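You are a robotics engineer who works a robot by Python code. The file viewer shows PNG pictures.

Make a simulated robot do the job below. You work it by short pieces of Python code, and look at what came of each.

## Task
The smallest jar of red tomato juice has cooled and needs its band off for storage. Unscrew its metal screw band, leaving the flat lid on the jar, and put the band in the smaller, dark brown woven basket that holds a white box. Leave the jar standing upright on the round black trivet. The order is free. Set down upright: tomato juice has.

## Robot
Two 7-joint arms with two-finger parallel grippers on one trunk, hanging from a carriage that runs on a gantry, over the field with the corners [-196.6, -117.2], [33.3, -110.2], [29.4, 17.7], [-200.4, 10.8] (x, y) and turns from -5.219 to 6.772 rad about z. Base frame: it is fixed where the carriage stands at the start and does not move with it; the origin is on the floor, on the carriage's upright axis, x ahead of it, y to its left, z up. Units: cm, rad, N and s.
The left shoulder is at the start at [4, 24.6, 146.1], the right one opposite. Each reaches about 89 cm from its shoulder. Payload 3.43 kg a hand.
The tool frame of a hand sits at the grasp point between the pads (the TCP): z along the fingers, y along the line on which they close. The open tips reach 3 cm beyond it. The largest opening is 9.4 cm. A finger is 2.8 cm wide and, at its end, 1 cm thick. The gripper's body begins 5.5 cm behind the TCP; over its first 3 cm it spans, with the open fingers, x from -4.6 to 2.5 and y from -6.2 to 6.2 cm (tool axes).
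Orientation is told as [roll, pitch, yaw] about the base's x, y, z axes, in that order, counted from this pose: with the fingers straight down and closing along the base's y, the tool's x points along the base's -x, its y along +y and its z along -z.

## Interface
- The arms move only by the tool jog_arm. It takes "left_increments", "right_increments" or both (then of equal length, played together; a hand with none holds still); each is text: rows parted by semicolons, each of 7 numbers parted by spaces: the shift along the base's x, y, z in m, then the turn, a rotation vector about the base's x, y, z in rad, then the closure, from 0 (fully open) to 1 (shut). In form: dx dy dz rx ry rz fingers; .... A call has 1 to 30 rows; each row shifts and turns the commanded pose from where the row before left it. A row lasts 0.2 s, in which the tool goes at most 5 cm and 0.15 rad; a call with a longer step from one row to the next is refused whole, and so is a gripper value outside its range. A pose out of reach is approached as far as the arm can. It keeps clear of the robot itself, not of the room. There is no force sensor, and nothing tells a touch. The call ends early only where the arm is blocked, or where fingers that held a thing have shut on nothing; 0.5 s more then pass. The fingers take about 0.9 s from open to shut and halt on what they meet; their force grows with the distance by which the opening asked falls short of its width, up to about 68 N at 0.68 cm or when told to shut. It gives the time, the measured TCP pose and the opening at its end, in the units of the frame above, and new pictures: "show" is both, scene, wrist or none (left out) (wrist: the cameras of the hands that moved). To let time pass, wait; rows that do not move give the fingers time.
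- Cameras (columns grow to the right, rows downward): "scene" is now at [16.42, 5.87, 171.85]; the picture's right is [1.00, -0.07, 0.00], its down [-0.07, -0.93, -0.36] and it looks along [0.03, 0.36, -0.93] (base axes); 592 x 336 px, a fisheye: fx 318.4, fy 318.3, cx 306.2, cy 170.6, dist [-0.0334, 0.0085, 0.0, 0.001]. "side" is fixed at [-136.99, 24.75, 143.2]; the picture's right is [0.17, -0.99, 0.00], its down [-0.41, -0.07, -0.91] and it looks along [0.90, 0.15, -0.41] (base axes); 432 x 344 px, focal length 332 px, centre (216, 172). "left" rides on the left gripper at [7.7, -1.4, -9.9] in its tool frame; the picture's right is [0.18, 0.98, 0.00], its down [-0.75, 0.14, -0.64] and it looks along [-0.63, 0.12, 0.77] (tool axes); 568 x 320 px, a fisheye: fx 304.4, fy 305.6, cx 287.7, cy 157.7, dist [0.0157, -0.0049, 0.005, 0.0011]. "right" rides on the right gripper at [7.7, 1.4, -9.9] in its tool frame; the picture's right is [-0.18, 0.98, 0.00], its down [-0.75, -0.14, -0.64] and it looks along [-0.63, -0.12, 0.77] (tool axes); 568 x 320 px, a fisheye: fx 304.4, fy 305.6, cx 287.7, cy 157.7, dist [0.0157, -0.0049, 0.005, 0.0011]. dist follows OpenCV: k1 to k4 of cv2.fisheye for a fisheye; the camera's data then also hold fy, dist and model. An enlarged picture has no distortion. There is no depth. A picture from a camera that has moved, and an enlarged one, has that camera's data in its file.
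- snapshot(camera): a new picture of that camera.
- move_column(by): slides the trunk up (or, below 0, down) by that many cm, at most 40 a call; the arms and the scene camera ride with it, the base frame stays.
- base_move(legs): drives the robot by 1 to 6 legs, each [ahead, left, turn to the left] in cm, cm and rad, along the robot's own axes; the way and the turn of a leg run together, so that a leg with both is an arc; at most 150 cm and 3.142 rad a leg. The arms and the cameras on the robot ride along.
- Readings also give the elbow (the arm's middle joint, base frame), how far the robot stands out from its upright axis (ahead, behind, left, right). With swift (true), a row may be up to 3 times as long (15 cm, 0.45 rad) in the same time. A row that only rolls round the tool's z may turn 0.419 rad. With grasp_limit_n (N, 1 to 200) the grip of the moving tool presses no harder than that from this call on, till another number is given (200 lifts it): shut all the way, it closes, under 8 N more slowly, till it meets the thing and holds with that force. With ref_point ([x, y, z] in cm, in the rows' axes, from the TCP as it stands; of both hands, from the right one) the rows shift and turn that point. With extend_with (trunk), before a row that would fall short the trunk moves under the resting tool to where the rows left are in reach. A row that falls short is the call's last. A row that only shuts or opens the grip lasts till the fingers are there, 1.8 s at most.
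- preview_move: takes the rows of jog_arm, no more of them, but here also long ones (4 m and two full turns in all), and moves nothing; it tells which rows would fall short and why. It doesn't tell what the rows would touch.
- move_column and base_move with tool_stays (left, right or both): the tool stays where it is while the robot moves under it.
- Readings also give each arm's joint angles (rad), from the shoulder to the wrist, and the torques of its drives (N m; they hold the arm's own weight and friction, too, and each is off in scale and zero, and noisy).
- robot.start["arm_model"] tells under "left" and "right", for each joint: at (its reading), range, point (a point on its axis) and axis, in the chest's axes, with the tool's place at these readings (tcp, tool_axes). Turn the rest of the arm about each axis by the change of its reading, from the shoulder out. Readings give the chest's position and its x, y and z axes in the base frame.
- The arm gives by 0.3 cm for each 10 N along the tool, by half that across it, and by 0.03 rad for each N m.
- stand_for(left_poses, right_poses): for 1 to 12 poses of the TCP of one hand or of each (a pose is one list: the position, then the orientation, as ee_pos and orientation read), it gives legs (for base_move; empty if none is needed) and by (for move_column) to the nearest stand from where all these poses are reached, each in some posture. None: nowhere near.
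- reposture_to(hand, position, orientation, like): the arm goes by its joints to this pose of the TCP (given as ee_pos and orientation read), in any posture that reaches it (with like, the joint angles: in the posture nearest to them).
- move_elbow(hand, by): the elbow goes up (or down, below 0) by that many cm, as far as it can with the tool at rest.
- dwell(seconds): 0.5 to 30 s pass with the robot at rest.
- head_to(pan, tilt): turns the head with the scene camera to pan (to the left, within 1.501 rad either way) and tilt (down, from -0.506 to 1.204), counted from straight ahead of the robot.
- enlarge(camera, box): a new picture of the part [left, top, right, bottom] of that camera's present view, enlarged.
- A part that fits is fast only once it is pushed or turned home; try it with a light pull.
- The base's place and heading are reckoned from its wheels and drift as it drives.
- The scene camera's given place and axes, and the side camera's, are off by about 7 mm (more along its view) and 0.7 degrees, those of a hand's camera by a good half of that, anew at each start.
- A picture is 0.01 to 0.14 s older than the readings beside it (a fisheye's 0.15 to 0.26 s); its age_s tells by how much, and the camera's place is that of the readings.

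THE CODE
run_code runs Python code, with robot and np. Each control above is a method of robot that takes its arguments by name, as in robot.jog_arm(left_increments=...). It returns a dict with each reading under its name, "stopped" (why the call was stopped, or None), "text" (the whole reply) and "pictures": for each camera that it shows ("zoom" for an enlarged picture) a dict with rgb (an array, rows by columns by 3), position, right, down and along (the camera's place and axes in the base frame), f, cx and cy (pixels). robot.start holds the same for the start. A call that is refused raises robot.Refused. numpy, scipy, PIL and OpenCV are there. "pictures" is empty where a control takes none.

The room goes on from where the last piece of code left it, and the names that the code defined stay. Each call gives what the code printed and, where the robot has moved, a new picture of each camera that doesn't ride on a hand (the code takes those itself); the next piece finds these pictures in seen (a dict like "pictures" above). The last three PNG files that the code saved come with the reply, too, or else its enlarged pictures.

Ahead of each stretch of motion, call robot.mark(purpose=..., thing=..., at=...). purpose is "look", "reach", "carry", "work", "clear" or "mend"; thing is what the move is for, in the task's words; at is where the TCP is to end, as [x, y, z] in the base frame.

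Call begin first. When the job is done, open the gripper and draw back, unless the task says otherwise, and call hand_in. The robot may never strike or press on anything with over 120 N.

Request:
begin()

```text
The code runs in /workdir/runs/start0.
time_s: 0.0
left_ee_pos: [64.6, 24.58, 137.15]
left_orientation: [-0.001, 0.0, -0.001]
left_finger_gap: 9.41
left_joint angles: [2.082, 0.138, -2.423, 0.757, -1.461, 0.892, 2.014]
left_joint torques: [24.47, -0.78, 4.28, -7.05, 0.23, -0.05, -0.59]
left_elbow: [34.67, 27.3, 160.65]
right_ee_pos: [31.9, 2.31, 137.13]
right_orientation: [0.001, 0.0, -0.001]
right_finger_gap: 9.36
right_joint angles: [2.513, 0.131, -1.899, 2.068, -0.908, 0.724, -2.683]
right_joint torques: [9.02, 7.88, 6.68, -8.37, -0.06, -0.03, 0.04]
right_elbow: [24.89, -26.21, 173.05]
trunk travel left (down, up): [-69.4, 8.7]
robot x, y, heading: [0.33, -0.02, -0.003]
stands out: [69.7, 9.4, 35.3, 33.7]
chest position: [-0.05, -0.11, 146.04]
chest axes: [[1.0, 0.0, 0.0], [0.0, 1.0, 0.0], [0.0, 0.0, 1.0]]
head pan, tilt: [1.499, 1.201]
at 0 s; pictures: scene, side
```

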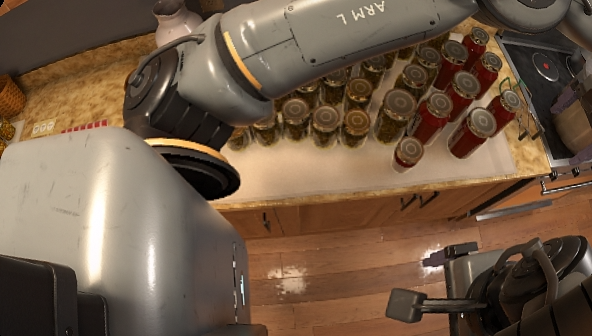

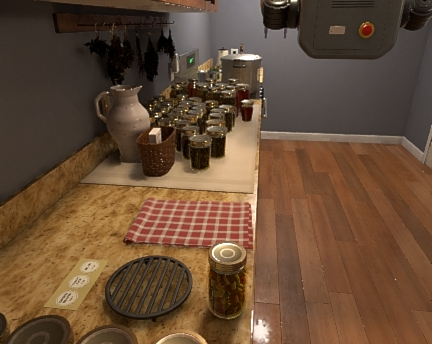

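```python
from PIL import Image
import json
print(robot.start.keys())
print(robot.start['arm_model'])
for k,v in robot.start['pictures'].items():
    print(k,{a:b for a,b in v.items() if a!='rgb'})
def sv(p,name,s=1):
    im=Image.fromarray(p['rgb'])
    if s!=1: im=im.resize((int(im.width*s),int(im.height*s)),Image.LANCZOS)
    im.save(name)
sv(robot.start['pictures']['scene'],'a.png',2.5)
sv(robot.start['pictures']['side'],'b.png',3)
z1=robot.enlarge(camera='scene',box=[360,10,540,190])['pictures']['zoom']
sv(z1,'c.png')
print({a:b for a,b in z1.items() if a!='rgb'}, z1['rgb'].shape)
```

```text
dict_keys(['stopped', 'text', 'time_s', 'left_ee_pos', 'left_orientation', 'left_finger_gap', 'left_joint angles', 'left_joint torques', 'left_elbow', 'right_ee_pos', 'right_orientation', 'right_finger_gap', 'right_joint angles', 'right_joint torques', 'right_elbow', 'trunk travel left (down, up)', 'robot x, y, heading', 'stands out', 'chest position', 'chest axes', 'head pan, tilt', 'pictures', 'arm_model'])
{'left': {'at': [2.08253, 0.13736, -2.42322, 0.758, -1.45997, 0.89134, 2.01428], 'range': [[-1.15192, 2.96706], [-0.40143, 2.56563], [-2.56563, 2.56563], [0.03491, 2.51327], [-1.46608, 1.46608], [-2.00713, 2.00713], [-3.00197, 3.00197]], 'point': [[4.0, 17.32, 0.0], [4.0, 24.62, 0.0], [12.78, 26.01, 4.93], [34.66, 27.22, 14.52], [61.96, 19.12, 15.01], [64.57, 24.61, 10.1], [64.58, 24.61, 4.6]], 'axis': [[0.0, -1.0, 0.0], [-0.4896, 0.0, 0.8719], [-0.8637, -0.1369, -0.485], [0.2324, 0.7457, -0.6244], [-0.269, -0.5677, -0.7781], [-0.9033, 0.4291, -0.0008], [-0.0008, 0.0001, 1.0]], 'slides': [False, False, False, False, False, False, False], 'tcp': [64.59, 24.61, -8.9], 'tool_axes': [[-1.0, 0.0, -0.0008], [0.0, 1.0, -0.0001], [0.0008, -0.0001, -1.0]]}, 'right': {'at': [2.51327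, 0.13107, -1.89909, 2.06804, -0.90844, 0.72344, -2.6824], 'range': [[-1.15192, 2.96706], [-0.40143, 2.56563], [-2.56563, 2.56563], [0.03491, 2.51327], [-1.46608, 1.46608], [-2.00713, 2.00713], [-3.00197, 3.00197]], 'point': [[4.0, -17.32, 0.0], [4.0, -24.62, 0.0], [9.92, -25.95, 8.15], [24.79, -26.11, 26.9], [27.32, 0.04, 15.91], [31.96, 2.33, 10.06], [31.96, 2.33, 4.56]], 'axis': [[0.0, -1.0, 0.0], [0.809, 0.0, -0.5878], [0.5827, -0.1306, 0.8021], [-0.7411, 0.3197, 0.5904], [0.6713, 0.3328, 0.6623], [-0.4438, 0.8961, -0.0006], [0.0006, -0.0003, -1.0]], 'slides': [False, False, False, False, False, False, False], 'tcp': [31.97, 2.33, -8.94], 'tool_axes': [[-1.0, -0.0006, -0.0006], [-0.0006, 1.0, -0.0003], [0.0006, -0.0003, -1.0]]}}
scene {'position': array([ 16.42,   5.87, 171.85]), 'right': array([ 0.9975, -0.0707,  0.    ]), 'down': array([-0.0659, -0.9297, -0.3624]), 'along': array([ 0.0256,  0.3615, -0.932 ]), 'f': 318.4, 'cx': 306.2, 'cy': 170.6, 'fy': 318.3, 'dist': array([-0.0334,  0.0085,  0.    ,  0.001 ]), 'model': 'fisheye', 'age_s': 0.186}
right {'position': array([ 24.28,   3.84, 147.01]), 'right': array([1.831e-01, 9.831e-01, 4.000e-04]), 'down': array([ 0.7539, -0.1406,  0.6418]), 'along': array([ 0.631 , -0.1173, -0.7669]), 'f': 304.4, 'cx': 287.7, 'cy': 157.7, 'fy': 305.6, 'dist': array([ 0.0157, -0.0049,  0.005 ,  0.0011]), 'model': 'fisheye', 'age_s': 0.17}
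left {'position': array([ 56.87,  23.07, 147.15]), 'right': array([-1.850e-01,  9.827e-01, -5.000e-04]), 'down': array([0.7524, 0.1419, 0.6433]), 'along': array([ 0.6323,  0.1186, -0.7656]), 'f': 304.4, 'cx': 287.7, 'cy': 157.7, 'fy': 305.6, 'dist': array([ 0.0157, -0.0049,  0.005 ,  0.0011]), 'model': 'fisheye', 'age_s': 0.23}
side {'position': array([-136.99,   24.75,  143.2 ]), 'right': array([ 0.1675, -0.9859,  0.    ]), 'down': array([-0.4067, -0.0691, -0.9109]), 'along': array([ 0.898 ,  0.1526, -0.4126]), 'f': 331.5, 'cx': 216.0, 'cy': 172.0, 'age_s': 0.023}
{'position': array([ 16.42,   5.87, 171.85]), 'right': array([ 0.9975, -0.0707,  0.    ]), 'down': array([-0.0659, -0.9297, -0.3624]), 'along': array([ 0.0256,  0.3615, -0.932 ]), 'f': 665.2, 'cx': -114.0, 'cy': 512.8, 'age_s': 0.186} (592, 592, 3)
at 0 s; pictures: a.png, b.png, c.png
```

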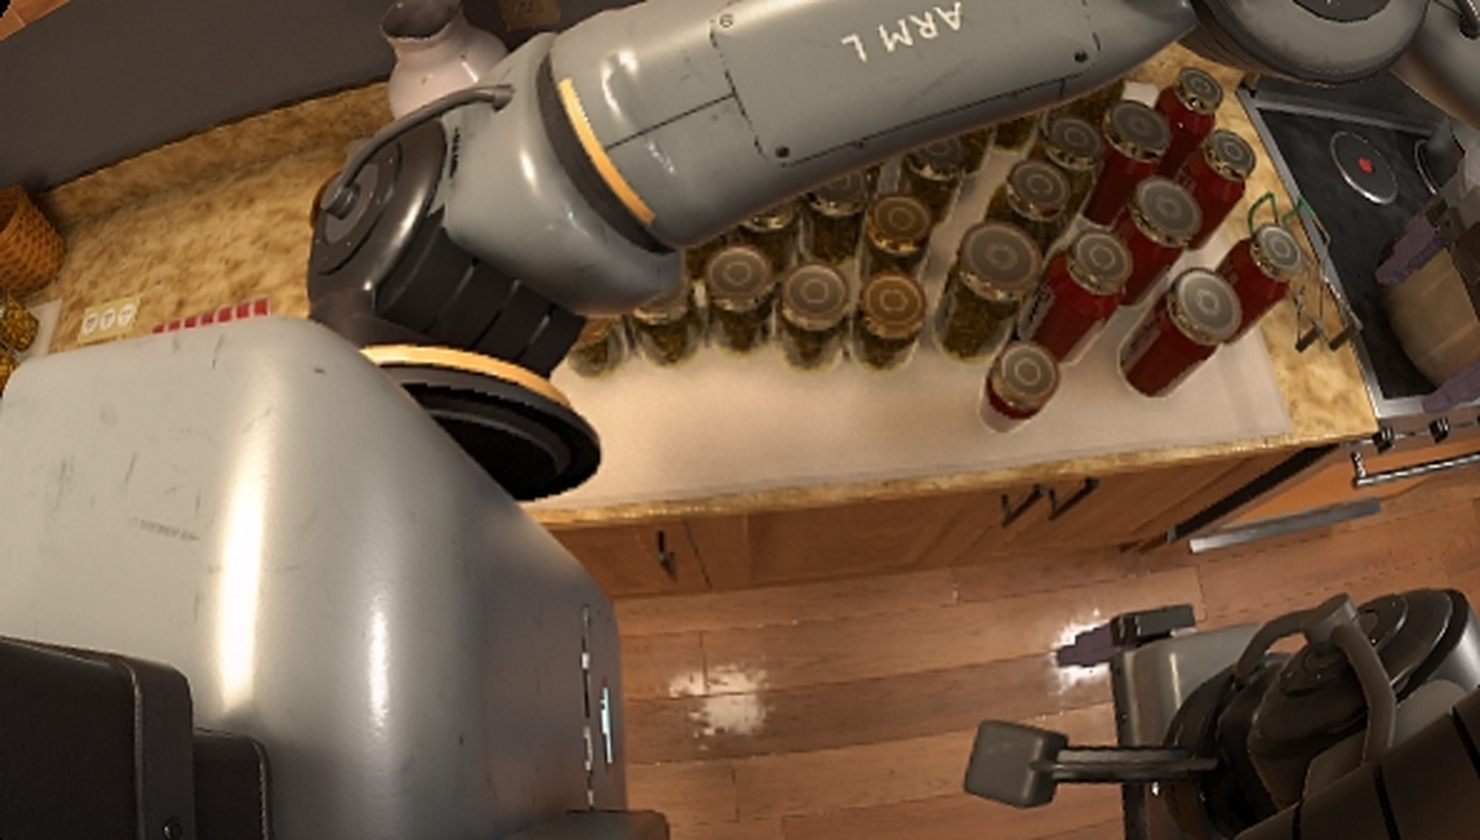

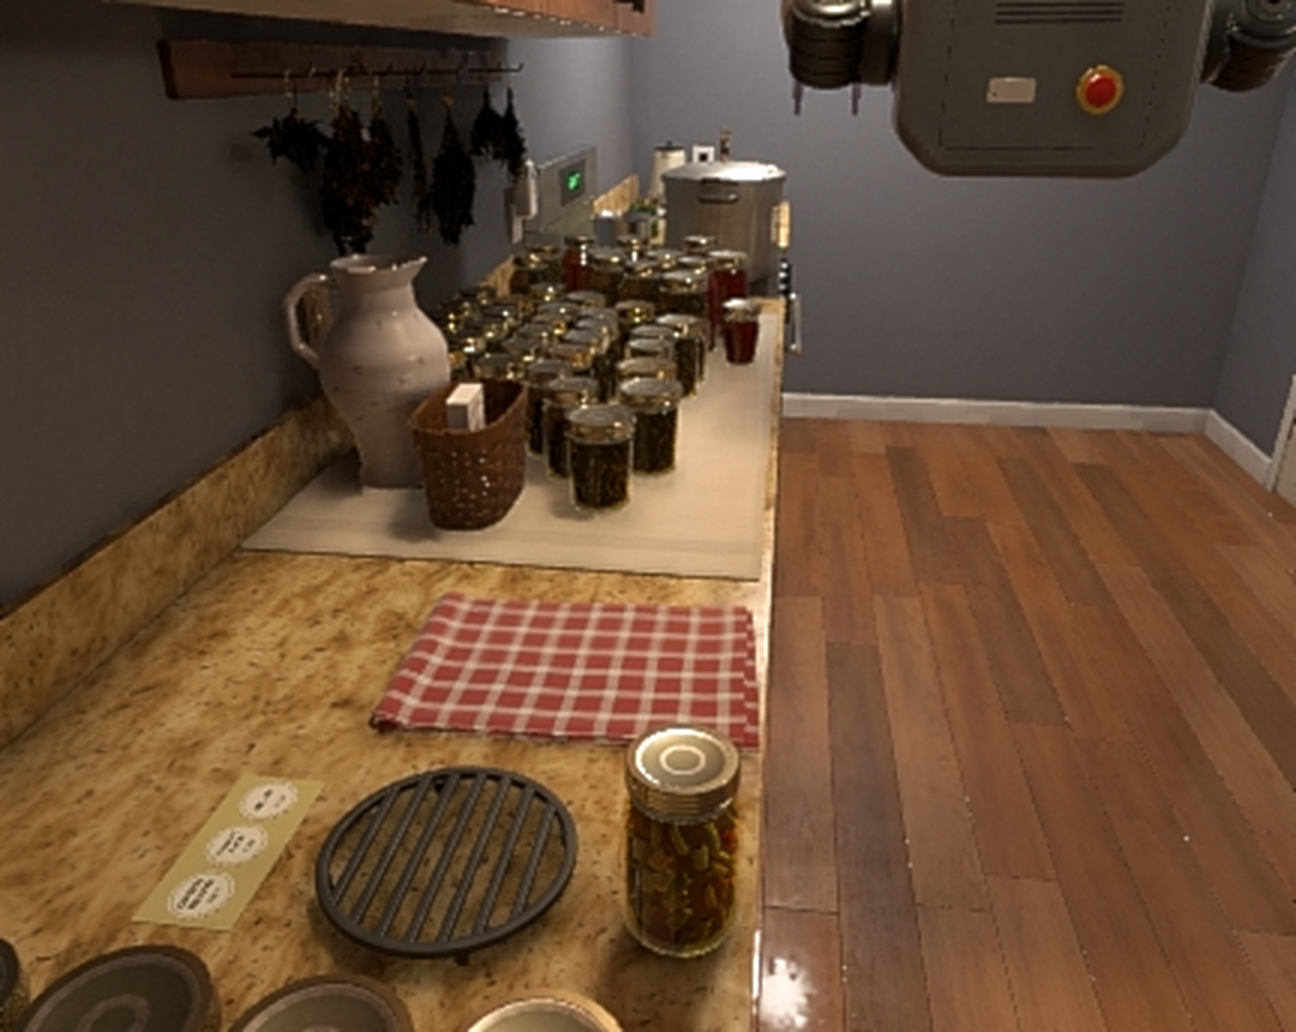

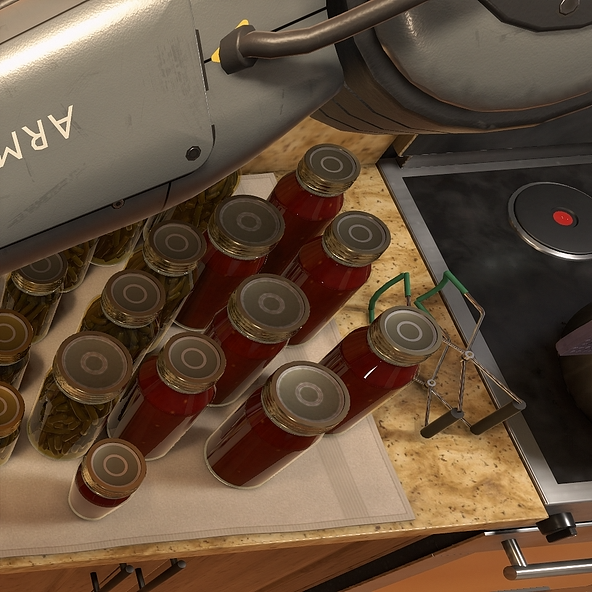

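```python
import cv2
from scipy.spatial.transform import Rotation as Rot
def ray(p,u,v):
    if p.get('model')=='fisheye':
        K=np.array([[p['f'],0,p['cx']],[0,p['fy'],p['cy']],[0,0,1.]])
        x,y=cv2.fisheye.undistortPoints(np.array([[[u,v]]],float),K,np.array(p['dist'],float))[0,0]
    else:
        x=(u-p['cx'])/p['f'];y=(v-p['cy'])/p['f']
    d=np.array(p['along'])+x*np.array(p['right'])+y*np.array(p['down'])
    return np.array(p['position'],float),d/np.linalg.norm(d)
def proj(p,P):
    P=np.atleast_2d(np.array(P,float))-p['position']
    c=np.stack([P@p['right'],P@p['down'],P@p['along']],1)
    if p.get('model')=='fisheye':
        r=np.hypot(c[:,0],c[:,1]);th=np.arctan2(r,c[:,2]);k=p['dist']
        td=th*(1+k[0]*th**2+k[1]*th**4+k[2]*th**6+k[3]*th**8)
        return np.stack([p['cx']+p['f']*td*c[:,0]/r,p['cy']+p['fy']*td*c[:,1]/r],1)
    return np.stack([p['cx']+p['f']*c[:,0]/c[:,2],p['cy']+p['f']*c[:,1]/c[:,2]],1)
def onz(p,u,v,z):
    o,d=ray(p,u,v);return o+d*(z-o[2])/d[2]
def tri(*rs):
    A=np.zeros((3,3));b=np.zeros(3)
    for o,d in rs:
        M=np.eye(3)-np.outer(d,d);A+=M;b+=M@o
    x=np.linalg.solve(A,b)
    return x,[np.linalg.norm((np.eye(3)-np.outer(d,d))@(x-o)) for o,d in rs]
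def enl(c,box,name=None,s=1):
    z=robot.enlarge(camera=c,box=box)['pictures']['zoom']
    if name: sv(z,name,s)
    return z
zs1=enl('scene',[378,125,438,185],'a.png',1.5)
zd1=enl('side',[222,80,272,130],'b.png',2)
zd2=enl('side',[120,110,200,190],'c.png',2)
for z in (zs1,zd1,zd2):print(z['rgb'].shape,z['f'])
```

```text
(592, 592, 3) 2208.4
(344, 432, 3) 2280.5
(344, 432, 3) 1425.3
at 0 s; pictures: a.png, b.png, c.png
```

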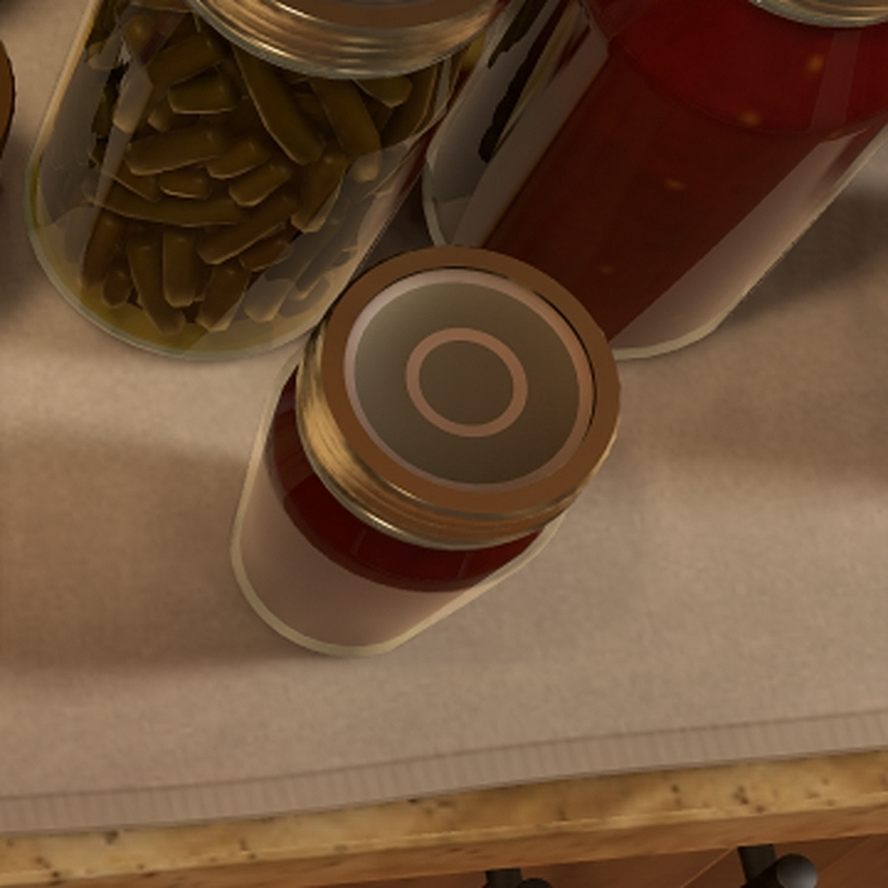

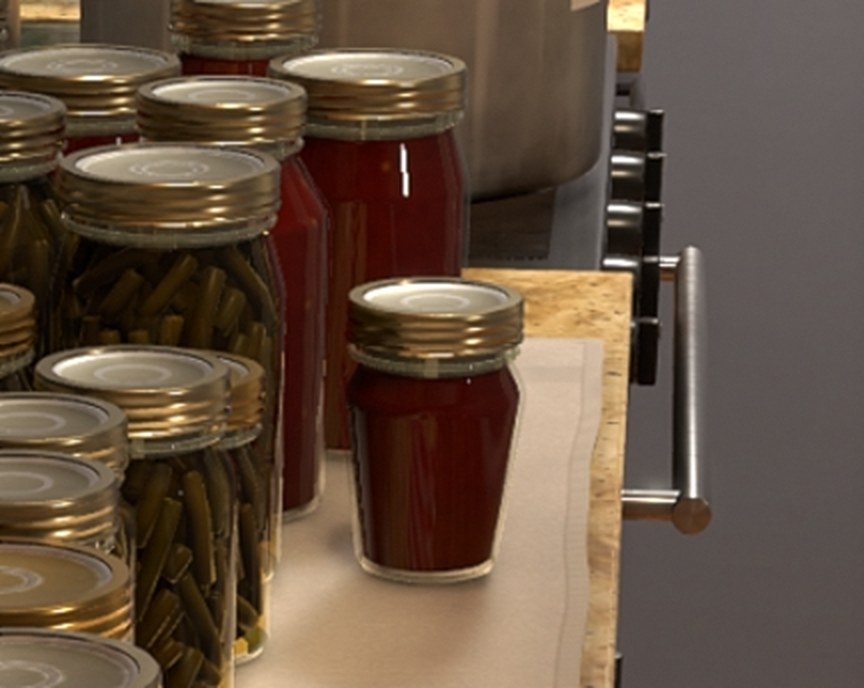

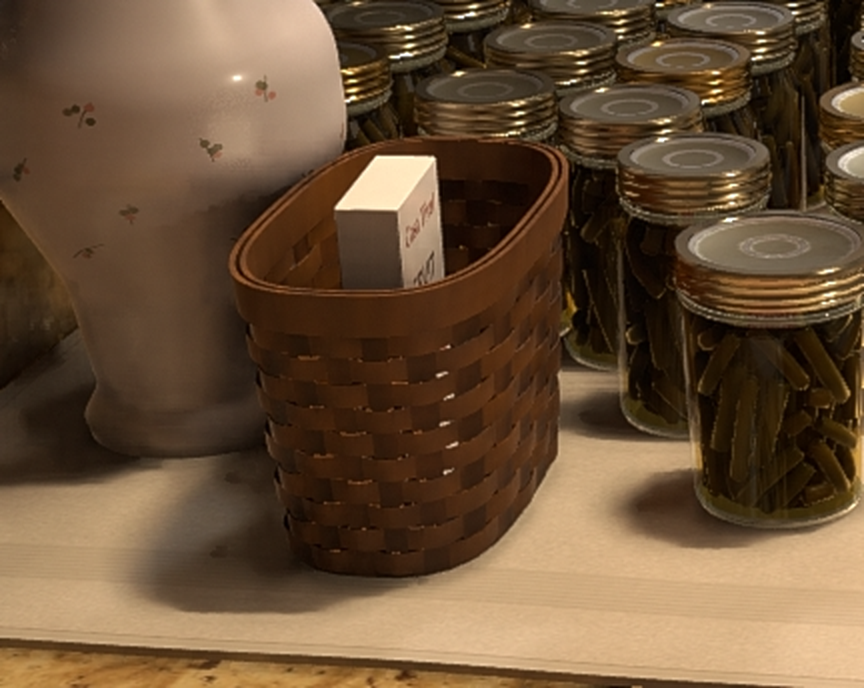

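```python
r1=ray(zs1,467/1.5,381/1.5); r2=ray(zd1,436/2,298/2)
top,e=tri(r1,r2);print(top,e)
# size
d=np.dot(top-zd1['position'],zd1['along']);print('band dia',(524-348)/2/zd1['f']*d, 'body',(523-345)/2/zd1['f']*d,(495-356)/2/zd1['f']*d)
o,dd=ray(zd1,425/2,566/2); t=(top[0]-o[0])/dd[0];print('bottom',o+t*dd)
sc=robot.start['pictures']['scene'];sd=robot.start['pictures']['side']
for z in (88,90,92):
    print(z,'jar bottom scene',onz(zs1,345/1.5,552/1.5,z))
    print(' edge sc',onz(sc,540/2.5,513/2.5,z),onz(sc,1000/2.5,468/2.5,z),onz(sc,1370/2.5,425/2.5,z))
    print(' edge sd',onz(sd,757/3,1000/3,z),onz(sd,772/3,570/3,z),onz(sd,781/3,300/3,z))
    print(' trivet',onz(sd,447/3,857/3,z+2),' pickle',onz(sd,682/3,915/3,z),'basket',onz(sd,475/3,505/3,z))
z3=enl('side',[90,230,270,340],'a.png',2.5)
sv(robot.start['pictures']['left'],'b.png',2)
z4=enl('scene',[0,40,150,160],'c.png',1.5)
```

```text
[ 45.06841369  37.50237647 102.93570416] [np.float64(0.8288500489188935), np.float64(0.8288500489188876)]
band dia 7.024854839379234 body 7.104682735281269 5.548038765191554
bottom [45.06841369 38.27711033 92.30429594]
88 jar bottom scene [46.73939606 38.38196795 88.        ]
 edge sc [-7.22738154 29.79948655 88.        ] [45.14257006 31.40865611 88.        ] [106.25795891  32.42339699  88.        ]
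 edge sd [-90.65686238  25.45382073  88.        ] [-29.85373861  27.84655991  88.        ] [122.2890054  33.9410962  88.       ]
 trivet [-83.80762147  48.83294056  90.        ]  pickle [-84.45070518  31.21817071  88.        ] basket [-17.22216601  69.30063116  88.        ]
90 jar bottom scene [46.01621428 37.60648869 90.        ]
 edge sc [-6.66334143 29.22871764 90.        ] [44.45747597 30.7995051  90.        ] [104.11513342  31.79004226  90.        ]
 edge sd [-92.33559925  25.42831998  90.        ] [-33.73548721  27.73436571  90.        ] [112.89483853  33.60808547  90.        ]
 trivet [-85.80695901  47.92756686  92.        ]  pickle [-86.35430282  30.9838167   90.        ] basket [-21.56158028  67.68647786  90.        ]
92 jar bottom scene [45.29303251 36.83100943 92.        ]
 edge sc [-6.09930132 28.65794873 92.        ] [43.77238187 30.19035409 92.        ] [101.97230792  31.15668753  92.        ]
 edge sd [-94.01433612  25.40281923  92.        ] [-37.61723581  27.62217151  92.        ] [103.50067167  33.27507474  92.        ]
 trivet [-87.80629655  47.02219315  94.        ]  pickle [-88.25790045  30.74946269  92.        ] basket [-25.90099456  66.07232455  92.        ]
at 0 s; pictures: a.png, b.png, c.png
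```

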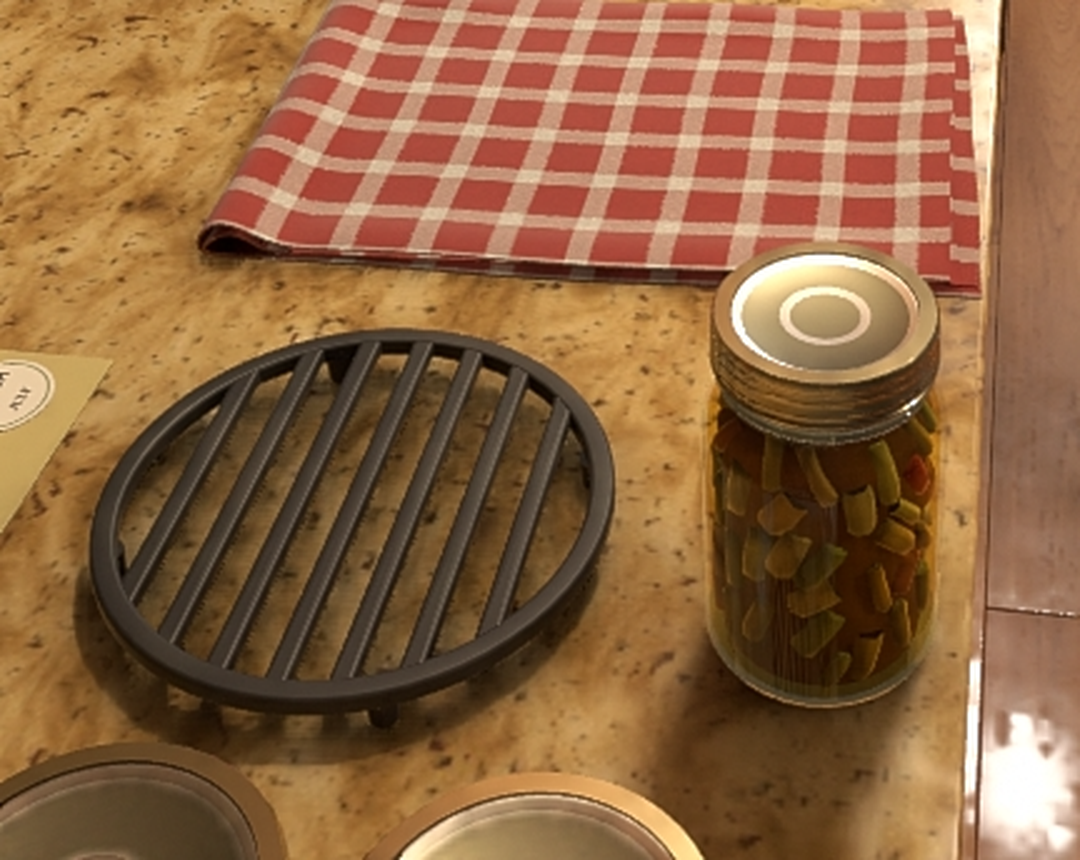

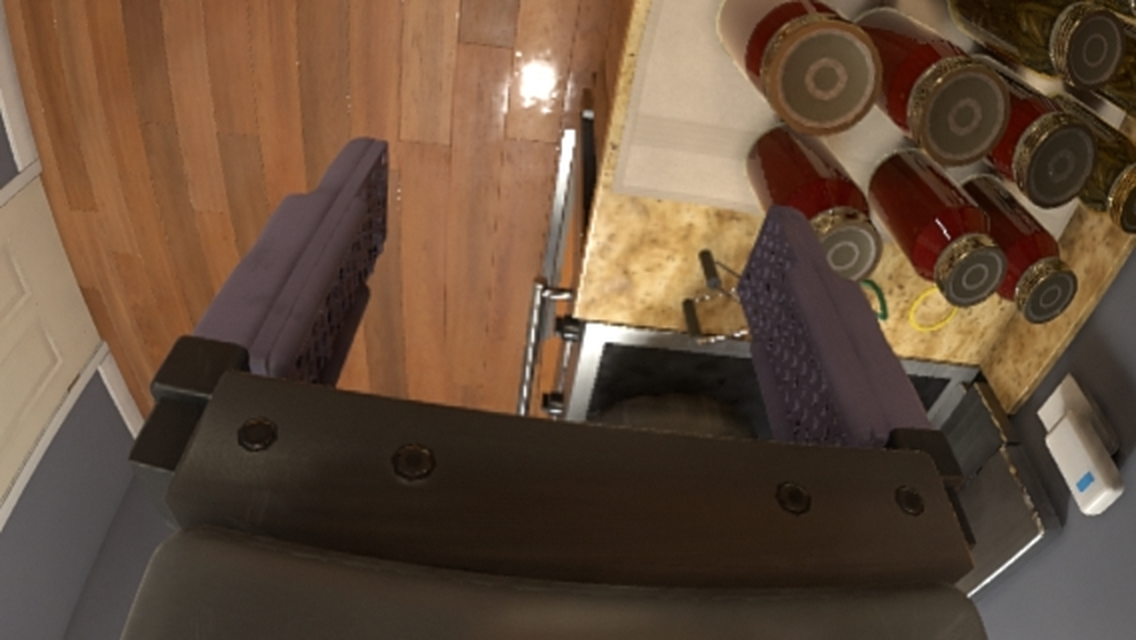

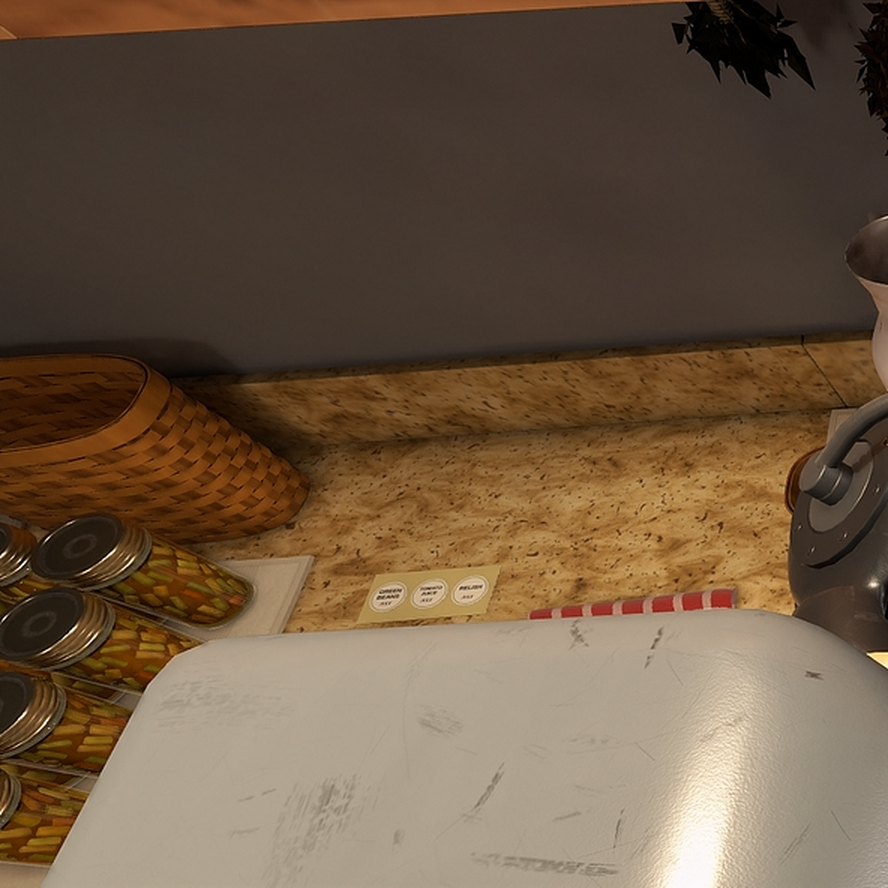

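```python
z5=enl('side',[110,0,250,100],'a.png',2.5)
AM=robot.start['arm_model']
def fk(h,q,full=False):
    m=AM[h];R=np.eye(3);t=np.zeros(3);pts=[];axs=[]
    for i in range(7):
        a=np.array(m['axis'][i]);a=a/np.linalg.norm(a);p=np.array(m['point'][i])
        pts.append(R@p+t);axs.append(R@a)
        Ri=Rot.from_rotvec(a*(q[i]-m['at'][i])).as_matrix()
        t=R@(p-Ri@p)+t;R=R@Ri
    P=R@np.array(m['tcp'])+t;T=R@np.array(m['tool_axes']).T
    return (P,T,np.array(pts),np.array(axs)) if full else (P,T)
np.set_printoptions(precision=3,suppress=True,linewidth=160)
for h in('left','right'):
    P,T,pts,axs=fk(h,np.zeros(7),True);print(h,P,'\n',T,'\n',pts,'\n',axs)
for n,(u,v) in dict(red1=(308,395),red2=(194,360),bean=(95,364),red3=(408,331)).items():
    print(n,onz(z1,u,v,109.3))
print('red1 bottom',onz(z1,243,452,92))
for n,(u,v) in dict(b1=(893,300),b2=(815,293),b3=(740,273)).items():
    print(n,onz(sc,u/2.5,v/2.5,104.5))
```

```text
left [  3.984  24.619 -89.002] 
 [[-1. -0. -0.]
 [-0.  1. -0.]
 [ 0. -0. -1.]] 
 [[  4.     17.32    0.   ]
 [  4.     24.62    0.   ]
 [  3.999  24.618 -10.165]
 [  7.12   24.618 -33.88 ]
 [  3.99   24.618 -62.188]
 [  3.991  24.615 -70.002]
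 [  3.987  24.619 -75.502]] 
 [[ 0. -1.  0.]
 [ 1.  0. -0.]
 [ 0.  0.  1.]
 [ 0. -1.  0.]
 [ 1.  0. -0.]
 [ 0. -1.  0.]
 [ 0.  0.  1.]]
right [  4.013 -24.611 -89.002] 
 [[-1.  0.  0.]
 [ 0.  1. -0.]
 [-0. -0. -1.]] 
 [[  4.    -17.32    0.   ]
 [  4.    -24.62    0.   ]
 [  4.001 -24.622 -10.161]
 [  7.134 -24.619 -33.886]
 [  4.011 -24.614 -62.192]
 [  4.008 -24.611 -70.002]
 [  4.011 -24.614 -75.502]] 
 [[ 0. -1.  0.]
 [-1.  0.  0.]
 [ 0.  0. -1.]
 [ 0. -1. -0.]
 [-1.  0.  0.]
 [ 0. -1.  0.]
 [ 0. -0. -1.]]
red1 [ 64.717  40.56  109.3  ]
red2 [ 53.46   45.837 109.3  ]
bean [ 42.423  46.097 109.3  ]
red3 [ 78.476  47.931 109.3  ]
red1 bottom [66.785 42.161 92.   ]
b1 [ 31.775  44.476 104.5  ]
b2 [ 24.123  45.707 104.5  ]
b3 [ 16.896  48.551 104.5  ]
at 0 s; pictures: a.png
```

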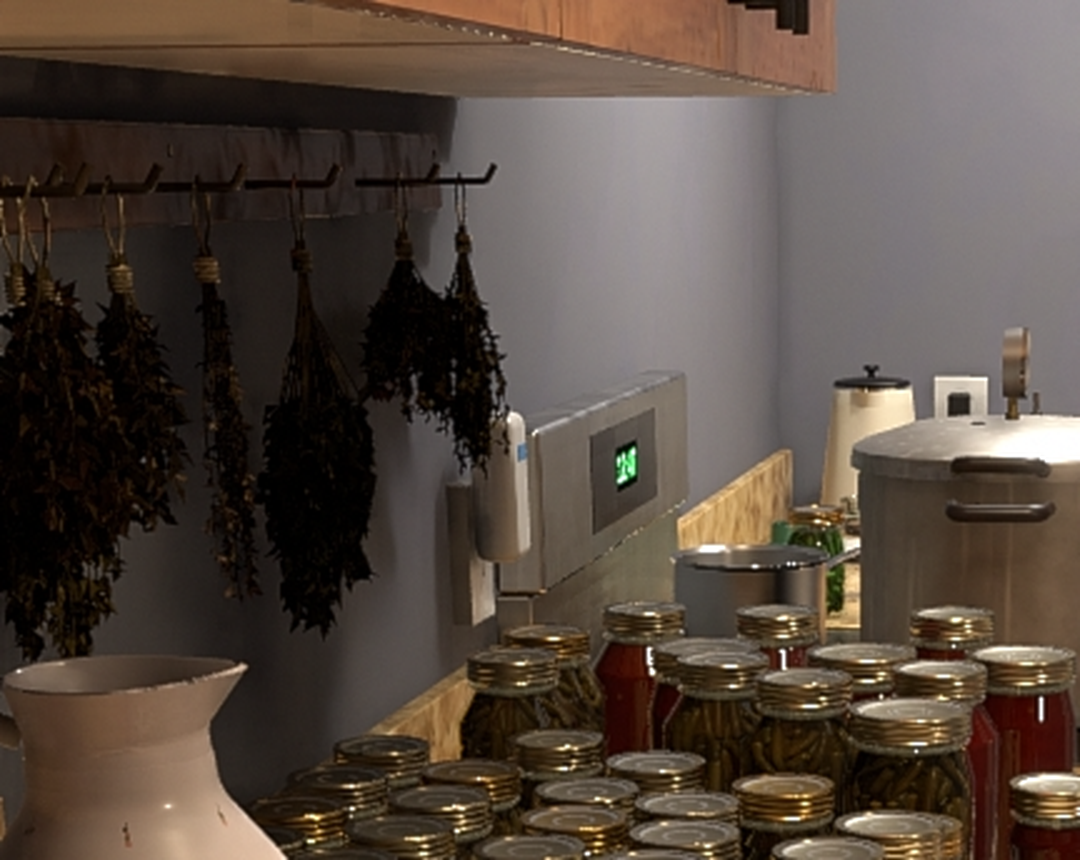

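```python
cd=np.array([np.cos(.0304),np.sin(.0304),0])
# cabinet lower front edge
o,d=ray(z4,100/1.5,33/1.5);n1=np.cross(d,cd);
for (u,v) in [(835,92),(400,10)]:
    o2,d2=ray(z5,u/2.5,v/2.5);t=np.dot(o-o2,n1)/np.dot(d2,n1);print('cab',o2+t*d2)
print('wall foot',onz(sd,0,750/3,92),onz(sd,240/3,548/3,92))
for n,(u,v) in dict(l=(232,268),near=(370,297),r=(567,175),far=(440,141),nr=(490,262),fl=(300,185)).items():
    print(n,onz(zd2,u/2,v/2,106))
print('basket foot',onz(zd2,390/2,577/2,92),onz(zd2,557/2,460/2,92),onz(zd2,290/2,550/2,92))
print('pitcher foot',onz(zd2,190/2,457/2,92),onz(zd2,87/2,420/2,92))
from scipy.optimize import least_squares
LO=np.array(AM['left']['range'])[:,0];HI=np.array(AM['left']['range'])[:,1]
R0=np.diag([-1.,1,-1])
def Rz(a):return Rot.from_rotvec([0,0,a]).as_matrix()
def o2R(o):return Rot.from_euler('xyz',o).as_matrix()@R0
def R2o(R):return Rot.from_matrix(R@R0.T).as_euler('xyz')
def sideR(az,tilt):
    z=np.array([np.cos(az)*np.cos(tilt),np.sin(az)*np.cos(tilt),-np.sin(tilt)])
    x=np.array([np.cos(az)*np.sin(tilt),np.sin(az)*np.sin(tilt),np.cos(tilt)])
    return np.stack([x,np.cross(z,x),z],1)
def ik(h,P,R,stand,q0,w=0.05):
    x,y,th,zc=stand
    Pc=Rz(-th)@(np.array(P)-[x,y,zc]);Rc=Rz(-th)@R
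    def f(q):
        p,T=fk(h,q)
        return np.r_[p-Pc,30*Rot.from_matrix(T@Rc.T).as_rotvec(),w*(q-q0)]
    s=least_squares(f,np.clip(q0,LO+1e-3,HI-1e-3),bounds=(LO,HI))
    p,T,pts,ax=fk(h,s.x,True)
    return s.x,np.linalg.norm(s.fun[:6]),(Rz(th)@pts.T).T+[x,y,zc]
qL=np.array(robot.start['left_joint angles']);qR=np.array(robot.start['right_joint angles'])
print(robot.stand_for(right_poses=[[45,37,98.5]+list(R2o(sideR(2.2,0.1)))])['text'])
print(robot.stand_for(right_poses=[[-88,47,101]+list(R2o(sideR(2.7,0.1)))],left_poses=[[-88,47,107,0,0,1.6]])['text'])
```

```text
cab [ 81.486  60.51  148.637]
cab [-36.276  57.317 148.466]
wall foot [-80.381  88.348  92.   ] [-42.425  89.035  92.   ]
l [-35.35   69.542 106.   ]
near [-37.706  62.966 106.   ]
r [-21.107  59.831 106.   ]
far [-17.063  66.952 106.   ]
nr [-32.924  59.638 106.   ]
fl [-24.449  70.829 106.   ]
basket foot [-33.655  64.672  92.   ] [-20.242  61.282  92.   ] [-31.77   69.813  92.   ]
pitcher foot [-22.741  78.12   92.   ] [-19.258  84.764  92.   ]
legs: [[15.0, 7.5, 0.0]]
by: -30.0
legs: [[-60.0, 7.5, 0.0], [0.0, 0.0, 1.047]]
by: -30.0
at 0 s; pictures: scene, side
```

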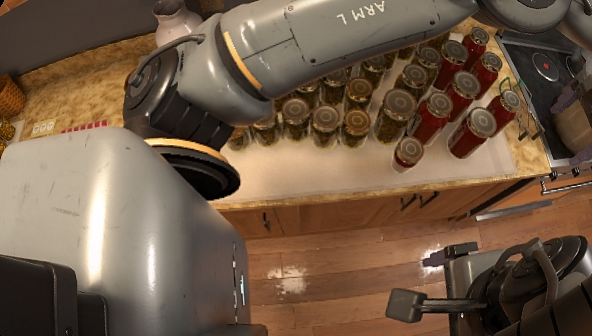

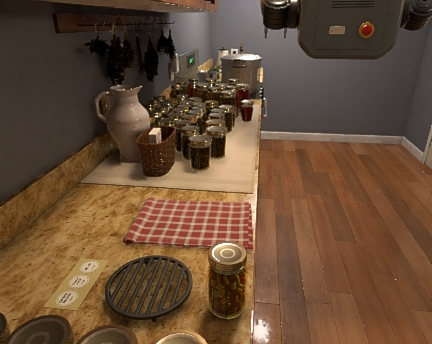

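```python
def marg(q):return np.minimum(q-LO,HI-q)
qn=np.array([0.4,0.4,0,1.3,0,0,0])
for zc in (122,130,138):
  for st in [(28,-22,1.6),(28,-28,1.6),(20,-22,1.3),(20,-15,1.0)]:
    for az in (1.6,1.9):
        q,e,pts=ik('right',[45,37,98.5],sideR(az,0.12),st+(zc,),qn)
        print('pick',zc,st,az,q,round(e,2),pts[3],pts[4])
for zc in (122,130,138):
  for st in [(-72,-5,1.6),(-65,-5,1.8),(-60,-2,2.0),(-55,0,2.2)]:
    q,e,pts=ik('right',[-88,47,101],sideR(2.65,0.12),st+(zc,),qn)
    print('R',zc,st,q,round(e,2),pts[3],pts[4])
    q,e,pts=ik('left',[-88,47,107],o2R([0,0,st[2]]),st+(zc,),qL)
    print(' L',zc,st,q,round(e,2),pts[3],pts[4])
    q,e,pts=ik('left',[-88,47,107],o2R([0,0,st[2]]),st+(zc,),qn)
    print(' L',zc,st,q,round(e,2),pts[3],pts[4])
```

```text
pick 122 (28, -22, 1.6) 1.6 [ 0.324  0.624 -0.86   2.015  0.755 -0.708 -2.788] 0.0 [70.025 -5.618 95.268] [47.493 11.735 96.759]
pick 122 (28, -22, 1.6) 1.9 [ 0.302  0.829 -0.735  2.03   0.253 -0.499 -2.383] 0.0 [75.757 -7.116 99.341] [55.834 13.228 98.907]
pick 122 (28, -28, 1.6) 1.6 [ 0.557  0.654 -1.001  1.824  0.65  -0.73  -2.54 ] 0.0 [70.53  -6.261 98.699] [48.678 11.94  97.211]
pick 122 (28, -28, 1.6) 1.9 [ 0.5    0.784 -0.833  1.836  0.188 -0.451 -2.282] 0.0 [ 74.365  -8.508 100.52 ] [55.878 13.126 99.415]
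pick 122 (20, -22, 1.3) 1.6 [ 0.625  0.592 -1.064  1.812  0.397 -0.612 -2.422] 0.0 [ 65.801 -11.282  98.853] [48.7   11.481 98.195]
pick 122 (20, -22, 1.3) 1.9 [ 0.62   0.681 -0.929  1.772  0.001 -0.295 -2.251] 0.0 [ 68.206 -12.808 100.374] [ 55.218  12.536 100.256]
pick 122 (20, -15, 1.0) 1.6 [ 0.707  0.418 -1.24   1.806  0.324 -0.574 -2.427] 0.0 [ 63.874 -12.656  98.2  ] [48.528 11.333 98.384]
pick 122 (20, -15, 1.0) 1.9 [ 0.729  0.49  -1.112  1.753 -0.069 -0.257 -2.274] 0.0 [ 66.007 -13.858  99.631] [ 55.004  12.397 100.407]
pick 130 (28, -22, 1.6) 1.6 [ 0.246  0.573 -0.884  1.838  0.756 -0.508 -2.729] 0.0 [ 68.542  -7.632 101.586] [47.281 10.999 98.141]
pick 130 (28, -22, 1.6) 1.9 [ 0.254  0.764 -0.826  1.857  0.37  -0.321 -2.447] 0.0 [ 74.001  -8.038 105.302] [55.042 12.483 99.782]
pick 130 (28, -28, 1.6) 1.6 [ 0.456  0.573 -1.     1.648  0.688 -0.536 -2.541] 0.0 [ 68.207  -8.13  103.894] [48.006 11.152 98.314]
pick 130 (28, -28, 1.6) 1.9 [ 0.448  0.717 -0.918  1.666  0.315 -0.29  -2.34 ] 0.0 [ 72.489  -9.203 106.336] [ 55.076  12.46  100.133]
pick 130 (20, -22, 1.3) 1.6 [ 0.536  0.528 -1.097  1.639  0.481 -0.428 -2.46 ] 0.0 [ 63.439 -12.37  104.357] [47.805 10.852 99.127]
pick 130 (20, -22, 1.3) 1.9 [ 0.573  0.631 -1.031  1.606  0.139 -0.144 -2.316] 0.0 [ 66.522 -13.079 106.545] [ 54.387  12.068 100.946]
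pick 130 (20, -15, 1.0) 1.6 [ 0.607  0.372 -1.274  1.635  0.405 -0.388 -2.481] 0.0 [ 61.379 -13.779 103.707] [47.578 10.743 99.328]
pick 130 (20, -15, 1.0) 1.9 [ 0.674  0.456 -1.214  1.589  0.064 -0.106 -2.345] 0.0 [ 64.371 -14.178 105.909] [ 54.17   11.978 101.133]
pick 138 (28, -22, 1.6) 1.6 [ 0.234  0.514 -0.951  1.606  0.779 -0.332 -2.626] 0.0 [ 66.655  -7.962 108.494] [47.023 10.588 99.466]
pick 138 (28, -22, 1.6) 1.9 [ 0.26   0.686 -0.937  1.631  0.466 -0.146 -2.439] 0.0 [ 71.733  -7.76  111.596] [ 54.306  12.029 100.839]
pick 138 (28, -28, 1.6) 1.6 [ 0.426  0.487 -1.051  1.409  0.725 -0.358 -2.467] 0.0 [ 65.524  -8.59  110.209] [47.477 10.679 99.532]
pick 138 (28, -28, 1.6) 1.9 [ 0.444  0.63  -1.026  1.434  0.424 -0.122 -2.328] 0.0 [ 69.87   -8.851 112.547] [ 54.262  12.015 101.058]
pick 138 (20, -22, 1.3) 1.6 [ 0.504  0.447 -1.165  1.402  0.554 -0.248 -2.42 ] 0.0 [ 60.799 -12.122 110.744] [ 47.039  10.496 100.253]
pick 138 (20, -22, 1.3) 1.9 [ 0.568  0.552 -1.157  1.376  0.271  0.02  -2.312] 0.0 [ 64.204 -12.073 113.08 ] [ 53.49   11.788 101.815]
pick 138 (20, -15, 1.0) 1.6 [ 0.561  0.304 -1.339  1.401  0.481 -0.203 -2.453] 0.0 [ 58.855 -13.436 110.241] [ 46.772  10.436 100.488]
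pick 138 (20, -15, 1.0) 1.9 [ 0.658  0.386 -1.341  1.36   0.201  0.061 -2.345] 0.0 [ 62.286 -13.07  112.69 ] [ 53.261  11.753 102.042]
R 122 (-72, -5, 1.6) [ 0.802  0.388 -1.187  1.78  -0.128 -0.288 -2.24 ] 0.0 [-38.097  24.155 100.268] [-63.851  36.041 102.808]
 L 122 (-72, -5, 1.6) [ 2.138  0.398 -2.068  1.614 -1.293  0.507  2.726] 0.0 [-108.144   25.99   138.105] [-86.368  43.572 132.831]
 L 122 (-72, -5, 1.6) [ 0.562 -0.111 -0.175  1.751  0.    -2.007  0.207] 13.42 [-93.033  18.896  95.187] [-89.007  41.359 112.227]
R 122 (-65, -5, 1.8) [ 0.775  0.423 -1.176  1.8    0.008 -0.421 -2.274] 0.0 [-36.254  29.751  99.917] [-63.765  36.78  102.085]
 L 122 (-65, -5, 1.8) [ 2.081  0.244 -2.059  1.389 -1.317  0.548  2.664] 0.0 [-102.052   21.259  137.099] [-85.355  43.903 132.67 ]
 L 122 (-65, -5, 1.8) [ 0.749 -0.182 -0.193  1.473  0.    -2.007  0.264] 11.25 [-88.981  19.044  99.771] [-88.131  43.173 114.877]
R 122 (-60, -2, 2.0) [ 0.678  0.492 -1.139  1.912  0.183 -0.574 -2.385] 0.0 [-35.586  36.229  98.512] [-63.931  37.414 101.002]
 L 122 (-60, -2, 2.0) [ 2.047  0.103 -2.026  1.264 -1.338  0.571  2.689] 0.0 [-97.507  19.14  136.374] [-84.742  44.315 132.577]
 L 122 (-60, -2, 2.0) [ 0.838 -0.271 -0.237  1.319  0.    -2.007  0.358] 9.96 [-86.027  19.232 102.542] [-87.788  44.057 116.391]
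R 122 (-55, 0, 2.2) [ 0.606  0.542 -1.105  1.968  0.379 -0.678 -2.504] 0.0 [-36.153  41.579  97.766] [-64.254  37.59  100.101]
 L 122 (-55, 0, 2.2) [ 2.005 -0.104 -2.039  1.003 -1.379  0.635  2.636] 0.0 [-90.356  17.436 134.765] [-83.795  45.04  132.29 ]
 L 122 (-55, 0, 2.2) [ 1.006 -0.385 -0.234  1.038  0.    -2.007  0.447] 7.26 [-82.873  19.202 107.911] [-87.609  44.903 119.233]
R 130 (-72, -5, 1.6) [ 0.731  0.368 -1.282  1.634  0.004 -0.145 -2.336] 0.0 [-38.793  22.476 106.248] [-64.142  35.143 103.429]
 L 130 (-72, -5, 1.6) [ 2.003  0.402 -2.109  1.636 -1.187  0.372  2.769] 0.0 [-108.395   27.89   142.028] [-86.89   44.388 133.282]
 L 130 (-72, -5, 1.6) [ 0.462 -0.093 -0.185  1.742  0.    -2.007  0.207] 8.76 [-93.527  16.138 101.217] [-89.196  40.305 115.651]
R 130 (-65, -5, 1.8) [ 0.692  0.395 -1.252  1.651  0.134 -0.264 -2.366] 0.0 [-36.781  27.701 105.654] [-63.945  35.739 102.734]
 L 130 (-65, -5, 1.8) [ 1.948  0.255 -2.087  1.418 -1.213  0.422  2.715] 0.0 [-102.848   22.813  140.893] [-86.048  44.461 133.129]
 L 130 (-65, -5, 1.8) [ 0.618 -0.155 -0.215  1.519  0.    -2.007  0.264] 6.88 [-89.091  15.889 104.568] [-88.199  41.23  117.537]
R 130 (-60, -2, 2.0) [ 0.576  0.456 -1.187  1.759  0.29  -0.394 -2.473] 0.0 [-35.666  33.606 104.056] [-63.934  36.221 101.802]
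 L 130 (-60, -2, 2.0) [ 1.915  0.116 -2.052  1.298 -1.236  0.445  2.745] 0.0 [-98.631  20.431 140.089] [-85.526  44.718 133.053]
 L 130 (-60, -2, 2.0) [ 0.681 -0.231 -0.276  1.408  0.    -2.007  0.358] 5.78 [-85.788  15.854 106.416] [-87.61   41.551 118.56 ]
R 130 (-55, 0, 2.2) [ 0.488  0.495 -1.122  1.812  0.452 -0.479 -2.57 ] 0.0 [-35.741  38.529 103.125] [-64.066  36.392 101.1  ]
 L 130 (-55, 0, 2.2) [ 1.872 -0.08  -2.051  1.054 -1.274  0.506  2.708] 0.0 [-91.948  18.218 138.557] [-84.687  45.156 132.834]
 L 130 (-55, 0, 2.2) [ 0.79  -0.328 -0.309  1.223  0.    -2.007  0.447] 3.54 [-82.216  15.638 109.756] [-87.002  41.608 120.423]
R 138 (-72, -5, 1.6) [ 0.698  0.314 -1.399  1.427  0.136  0.019 -2.361] 0.0 [-40.598  21.666 112.929] [-64.599  34.347 104.318]
 L 138 (-72, -5, 1.6) [ 1.856  0.382 -2.155  1.595 -1.09   0.253  2.768] 0.0 [-107.846   29.557  145.463] [-87.234  45.201 133.566]
 L 138 (-72, -5, 1.6) [ 0.401 -0.081 -0.19   1.686  0.    -2.007  0.207] 3.81 [-93.848  14.344 108.146] [-89.249  40.012 119.599]
R 138 (-65, -5, 1.8) [ 0.65   0.338 -1.348  1.442  0.25  -0.093 -2.383] 0.0 [-38.45   26.367 112.168] [-64.274  34.86  103.684]
 L 138 (-65, -5, 1.8) [ 1.806  0.238 -2.127  1.379 -1.119  0.316  2.72 ] 0.0 [-102.663   24.218  144.208] [-86.529  45.065 133.427]
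 L 138 (-65, -5, 1.8) [ 0.535 -0.137 -0.227  1.5    0.    -2.007  0.264] 2.09 [-89.169  13.681 110.765] [-88.235  40.215 121.072]
R 138 (-60, -2, 2.0) [ 0.529  0.402 -1.26   1.551  0.38  -0.211 -2.48 ] 0.0 [-36.865  31.867 110.562] [-64.077  35.327 102.911]
 L 138 (-60, -2, 2.0) [ 1.773  0.1   -2.095  1.259 -1.146  0.342  2.75 ] 0.0 [-98.647  21.665 143.305] [-86.081  45.21  133.361]
 L 138 (-60, -2, 2.0) [ 0.586 -0.204 -0.297  1.413  0.    -2.007  0.358] 1.09 [-85.618  13.468 112.158] [-87.512  40.174 121.871]
R 138 (-55, 0, 2.2) [ 0.44   0.44  -1.179  1.602  0.515 -0.289 -2.551] 0.0 [-36.532  36.525 109.651] [-64.039  35.574 102.337]
 L 138 (-55, 0, 2.2) [ 1.728 -0.095 -2.092  1.013 -1.184  0.411  2.718] 0.0 [-92.084  19.145 141.701] [-85.289  45.453 133.165]
 L 138 (-55, 0, 2.2) [ 0.682 -0.273 -0.395  1.247  0.125 -1.975  0.358] 0.0 [-82.239  13.075 114.743] [-86.076  40.084 122.923]
at 0 s; pictures: none, as the robot has not moved
```

```python
S=robot.start
def show(r):
    global S
    S=r
    for k in ['stopped','time_s','left_ee_pos','left_orientation','left_finger_gap','left_joint angles','left_joint torques','right_ee_pos','right_orientation','right_finger_gap','right_joint angles','right_joint torques','left_elbow','right_elbow','robot x, y, heading','chest position']:
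        print(k,r.get(k))
def leg_to(x,y,th):
    x0,y0,t0=S['robot x, y, heading'];dt=th-t0
    D=Rz(-t0-dt/2)@np.array([x-x0,y-y0,0])
    k=1 if abs(dt)<1e-4 else (dt/2)/np.sin(dt/2)
    return [float(D[0]*k),float(D[1]*k),float(dt)]
lg=leg_to(27,-27,1.6);print(lg)
robot.mark(purpose='reach',thing='smallest jar of red tomato juice',at=[45,37,98.5])
r=robot.move_column(by=-14);print(r['stopped'])
r=robot.base_move(legs=[lg]);show(r)
pA=r['pictures']['scene'];sv(pA,'a.png',2.5)
zA=enl('scene',[400,0,592,200],'c.png',1.5)
r=robot.head_to(pan=0,tilt=1.0);S=r
pB=robot.snapshot(camera='scene')['pictures']['scene'];sv(pB,'b.png',2.5)
print(pB['position'])
```

```text
[-0.7990507083092513, -42.317652340096615, 1.603]
None
stopped None
time_s 6.7
left_ee_pos [-1.58, 36.61, 123.22]
left_orientation [0.001, -0.003, 1.634]
left_finger_gap 9.41
left_joint angles [2.08, 0.138, -2.419, 0.756, -1.464, 0.888, 2.011]
left_joint torques [24.11, -0.94, 3.67, -7.26, 0.13, 0.02, -0.56]
right_ee_pos [22.62, 5.46, 123.07]
right_orientation [0.001, 0.002, 1.634]
right_finger_gap 9.36
right_joint angles [2.515, 0.131, -1.901, 2.068, -0.906, 0.724, -2.681]
right_joint torques [9.0, 8.92, 6.92, -8.18, -0.02, -0.02, 0.07]
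left_elbow [-2.27, 6.54, 146.71]
right_elbow [51.38, 0.03, 158.8]
robot x, y, heading [27.17, -26.21, 1.635]
chest position [26.99, -26.37, 132.16]
[ 25.5   -3.01 159.21]
at 9 s; pictures: scene, side, a.png, c.png, b.png
```

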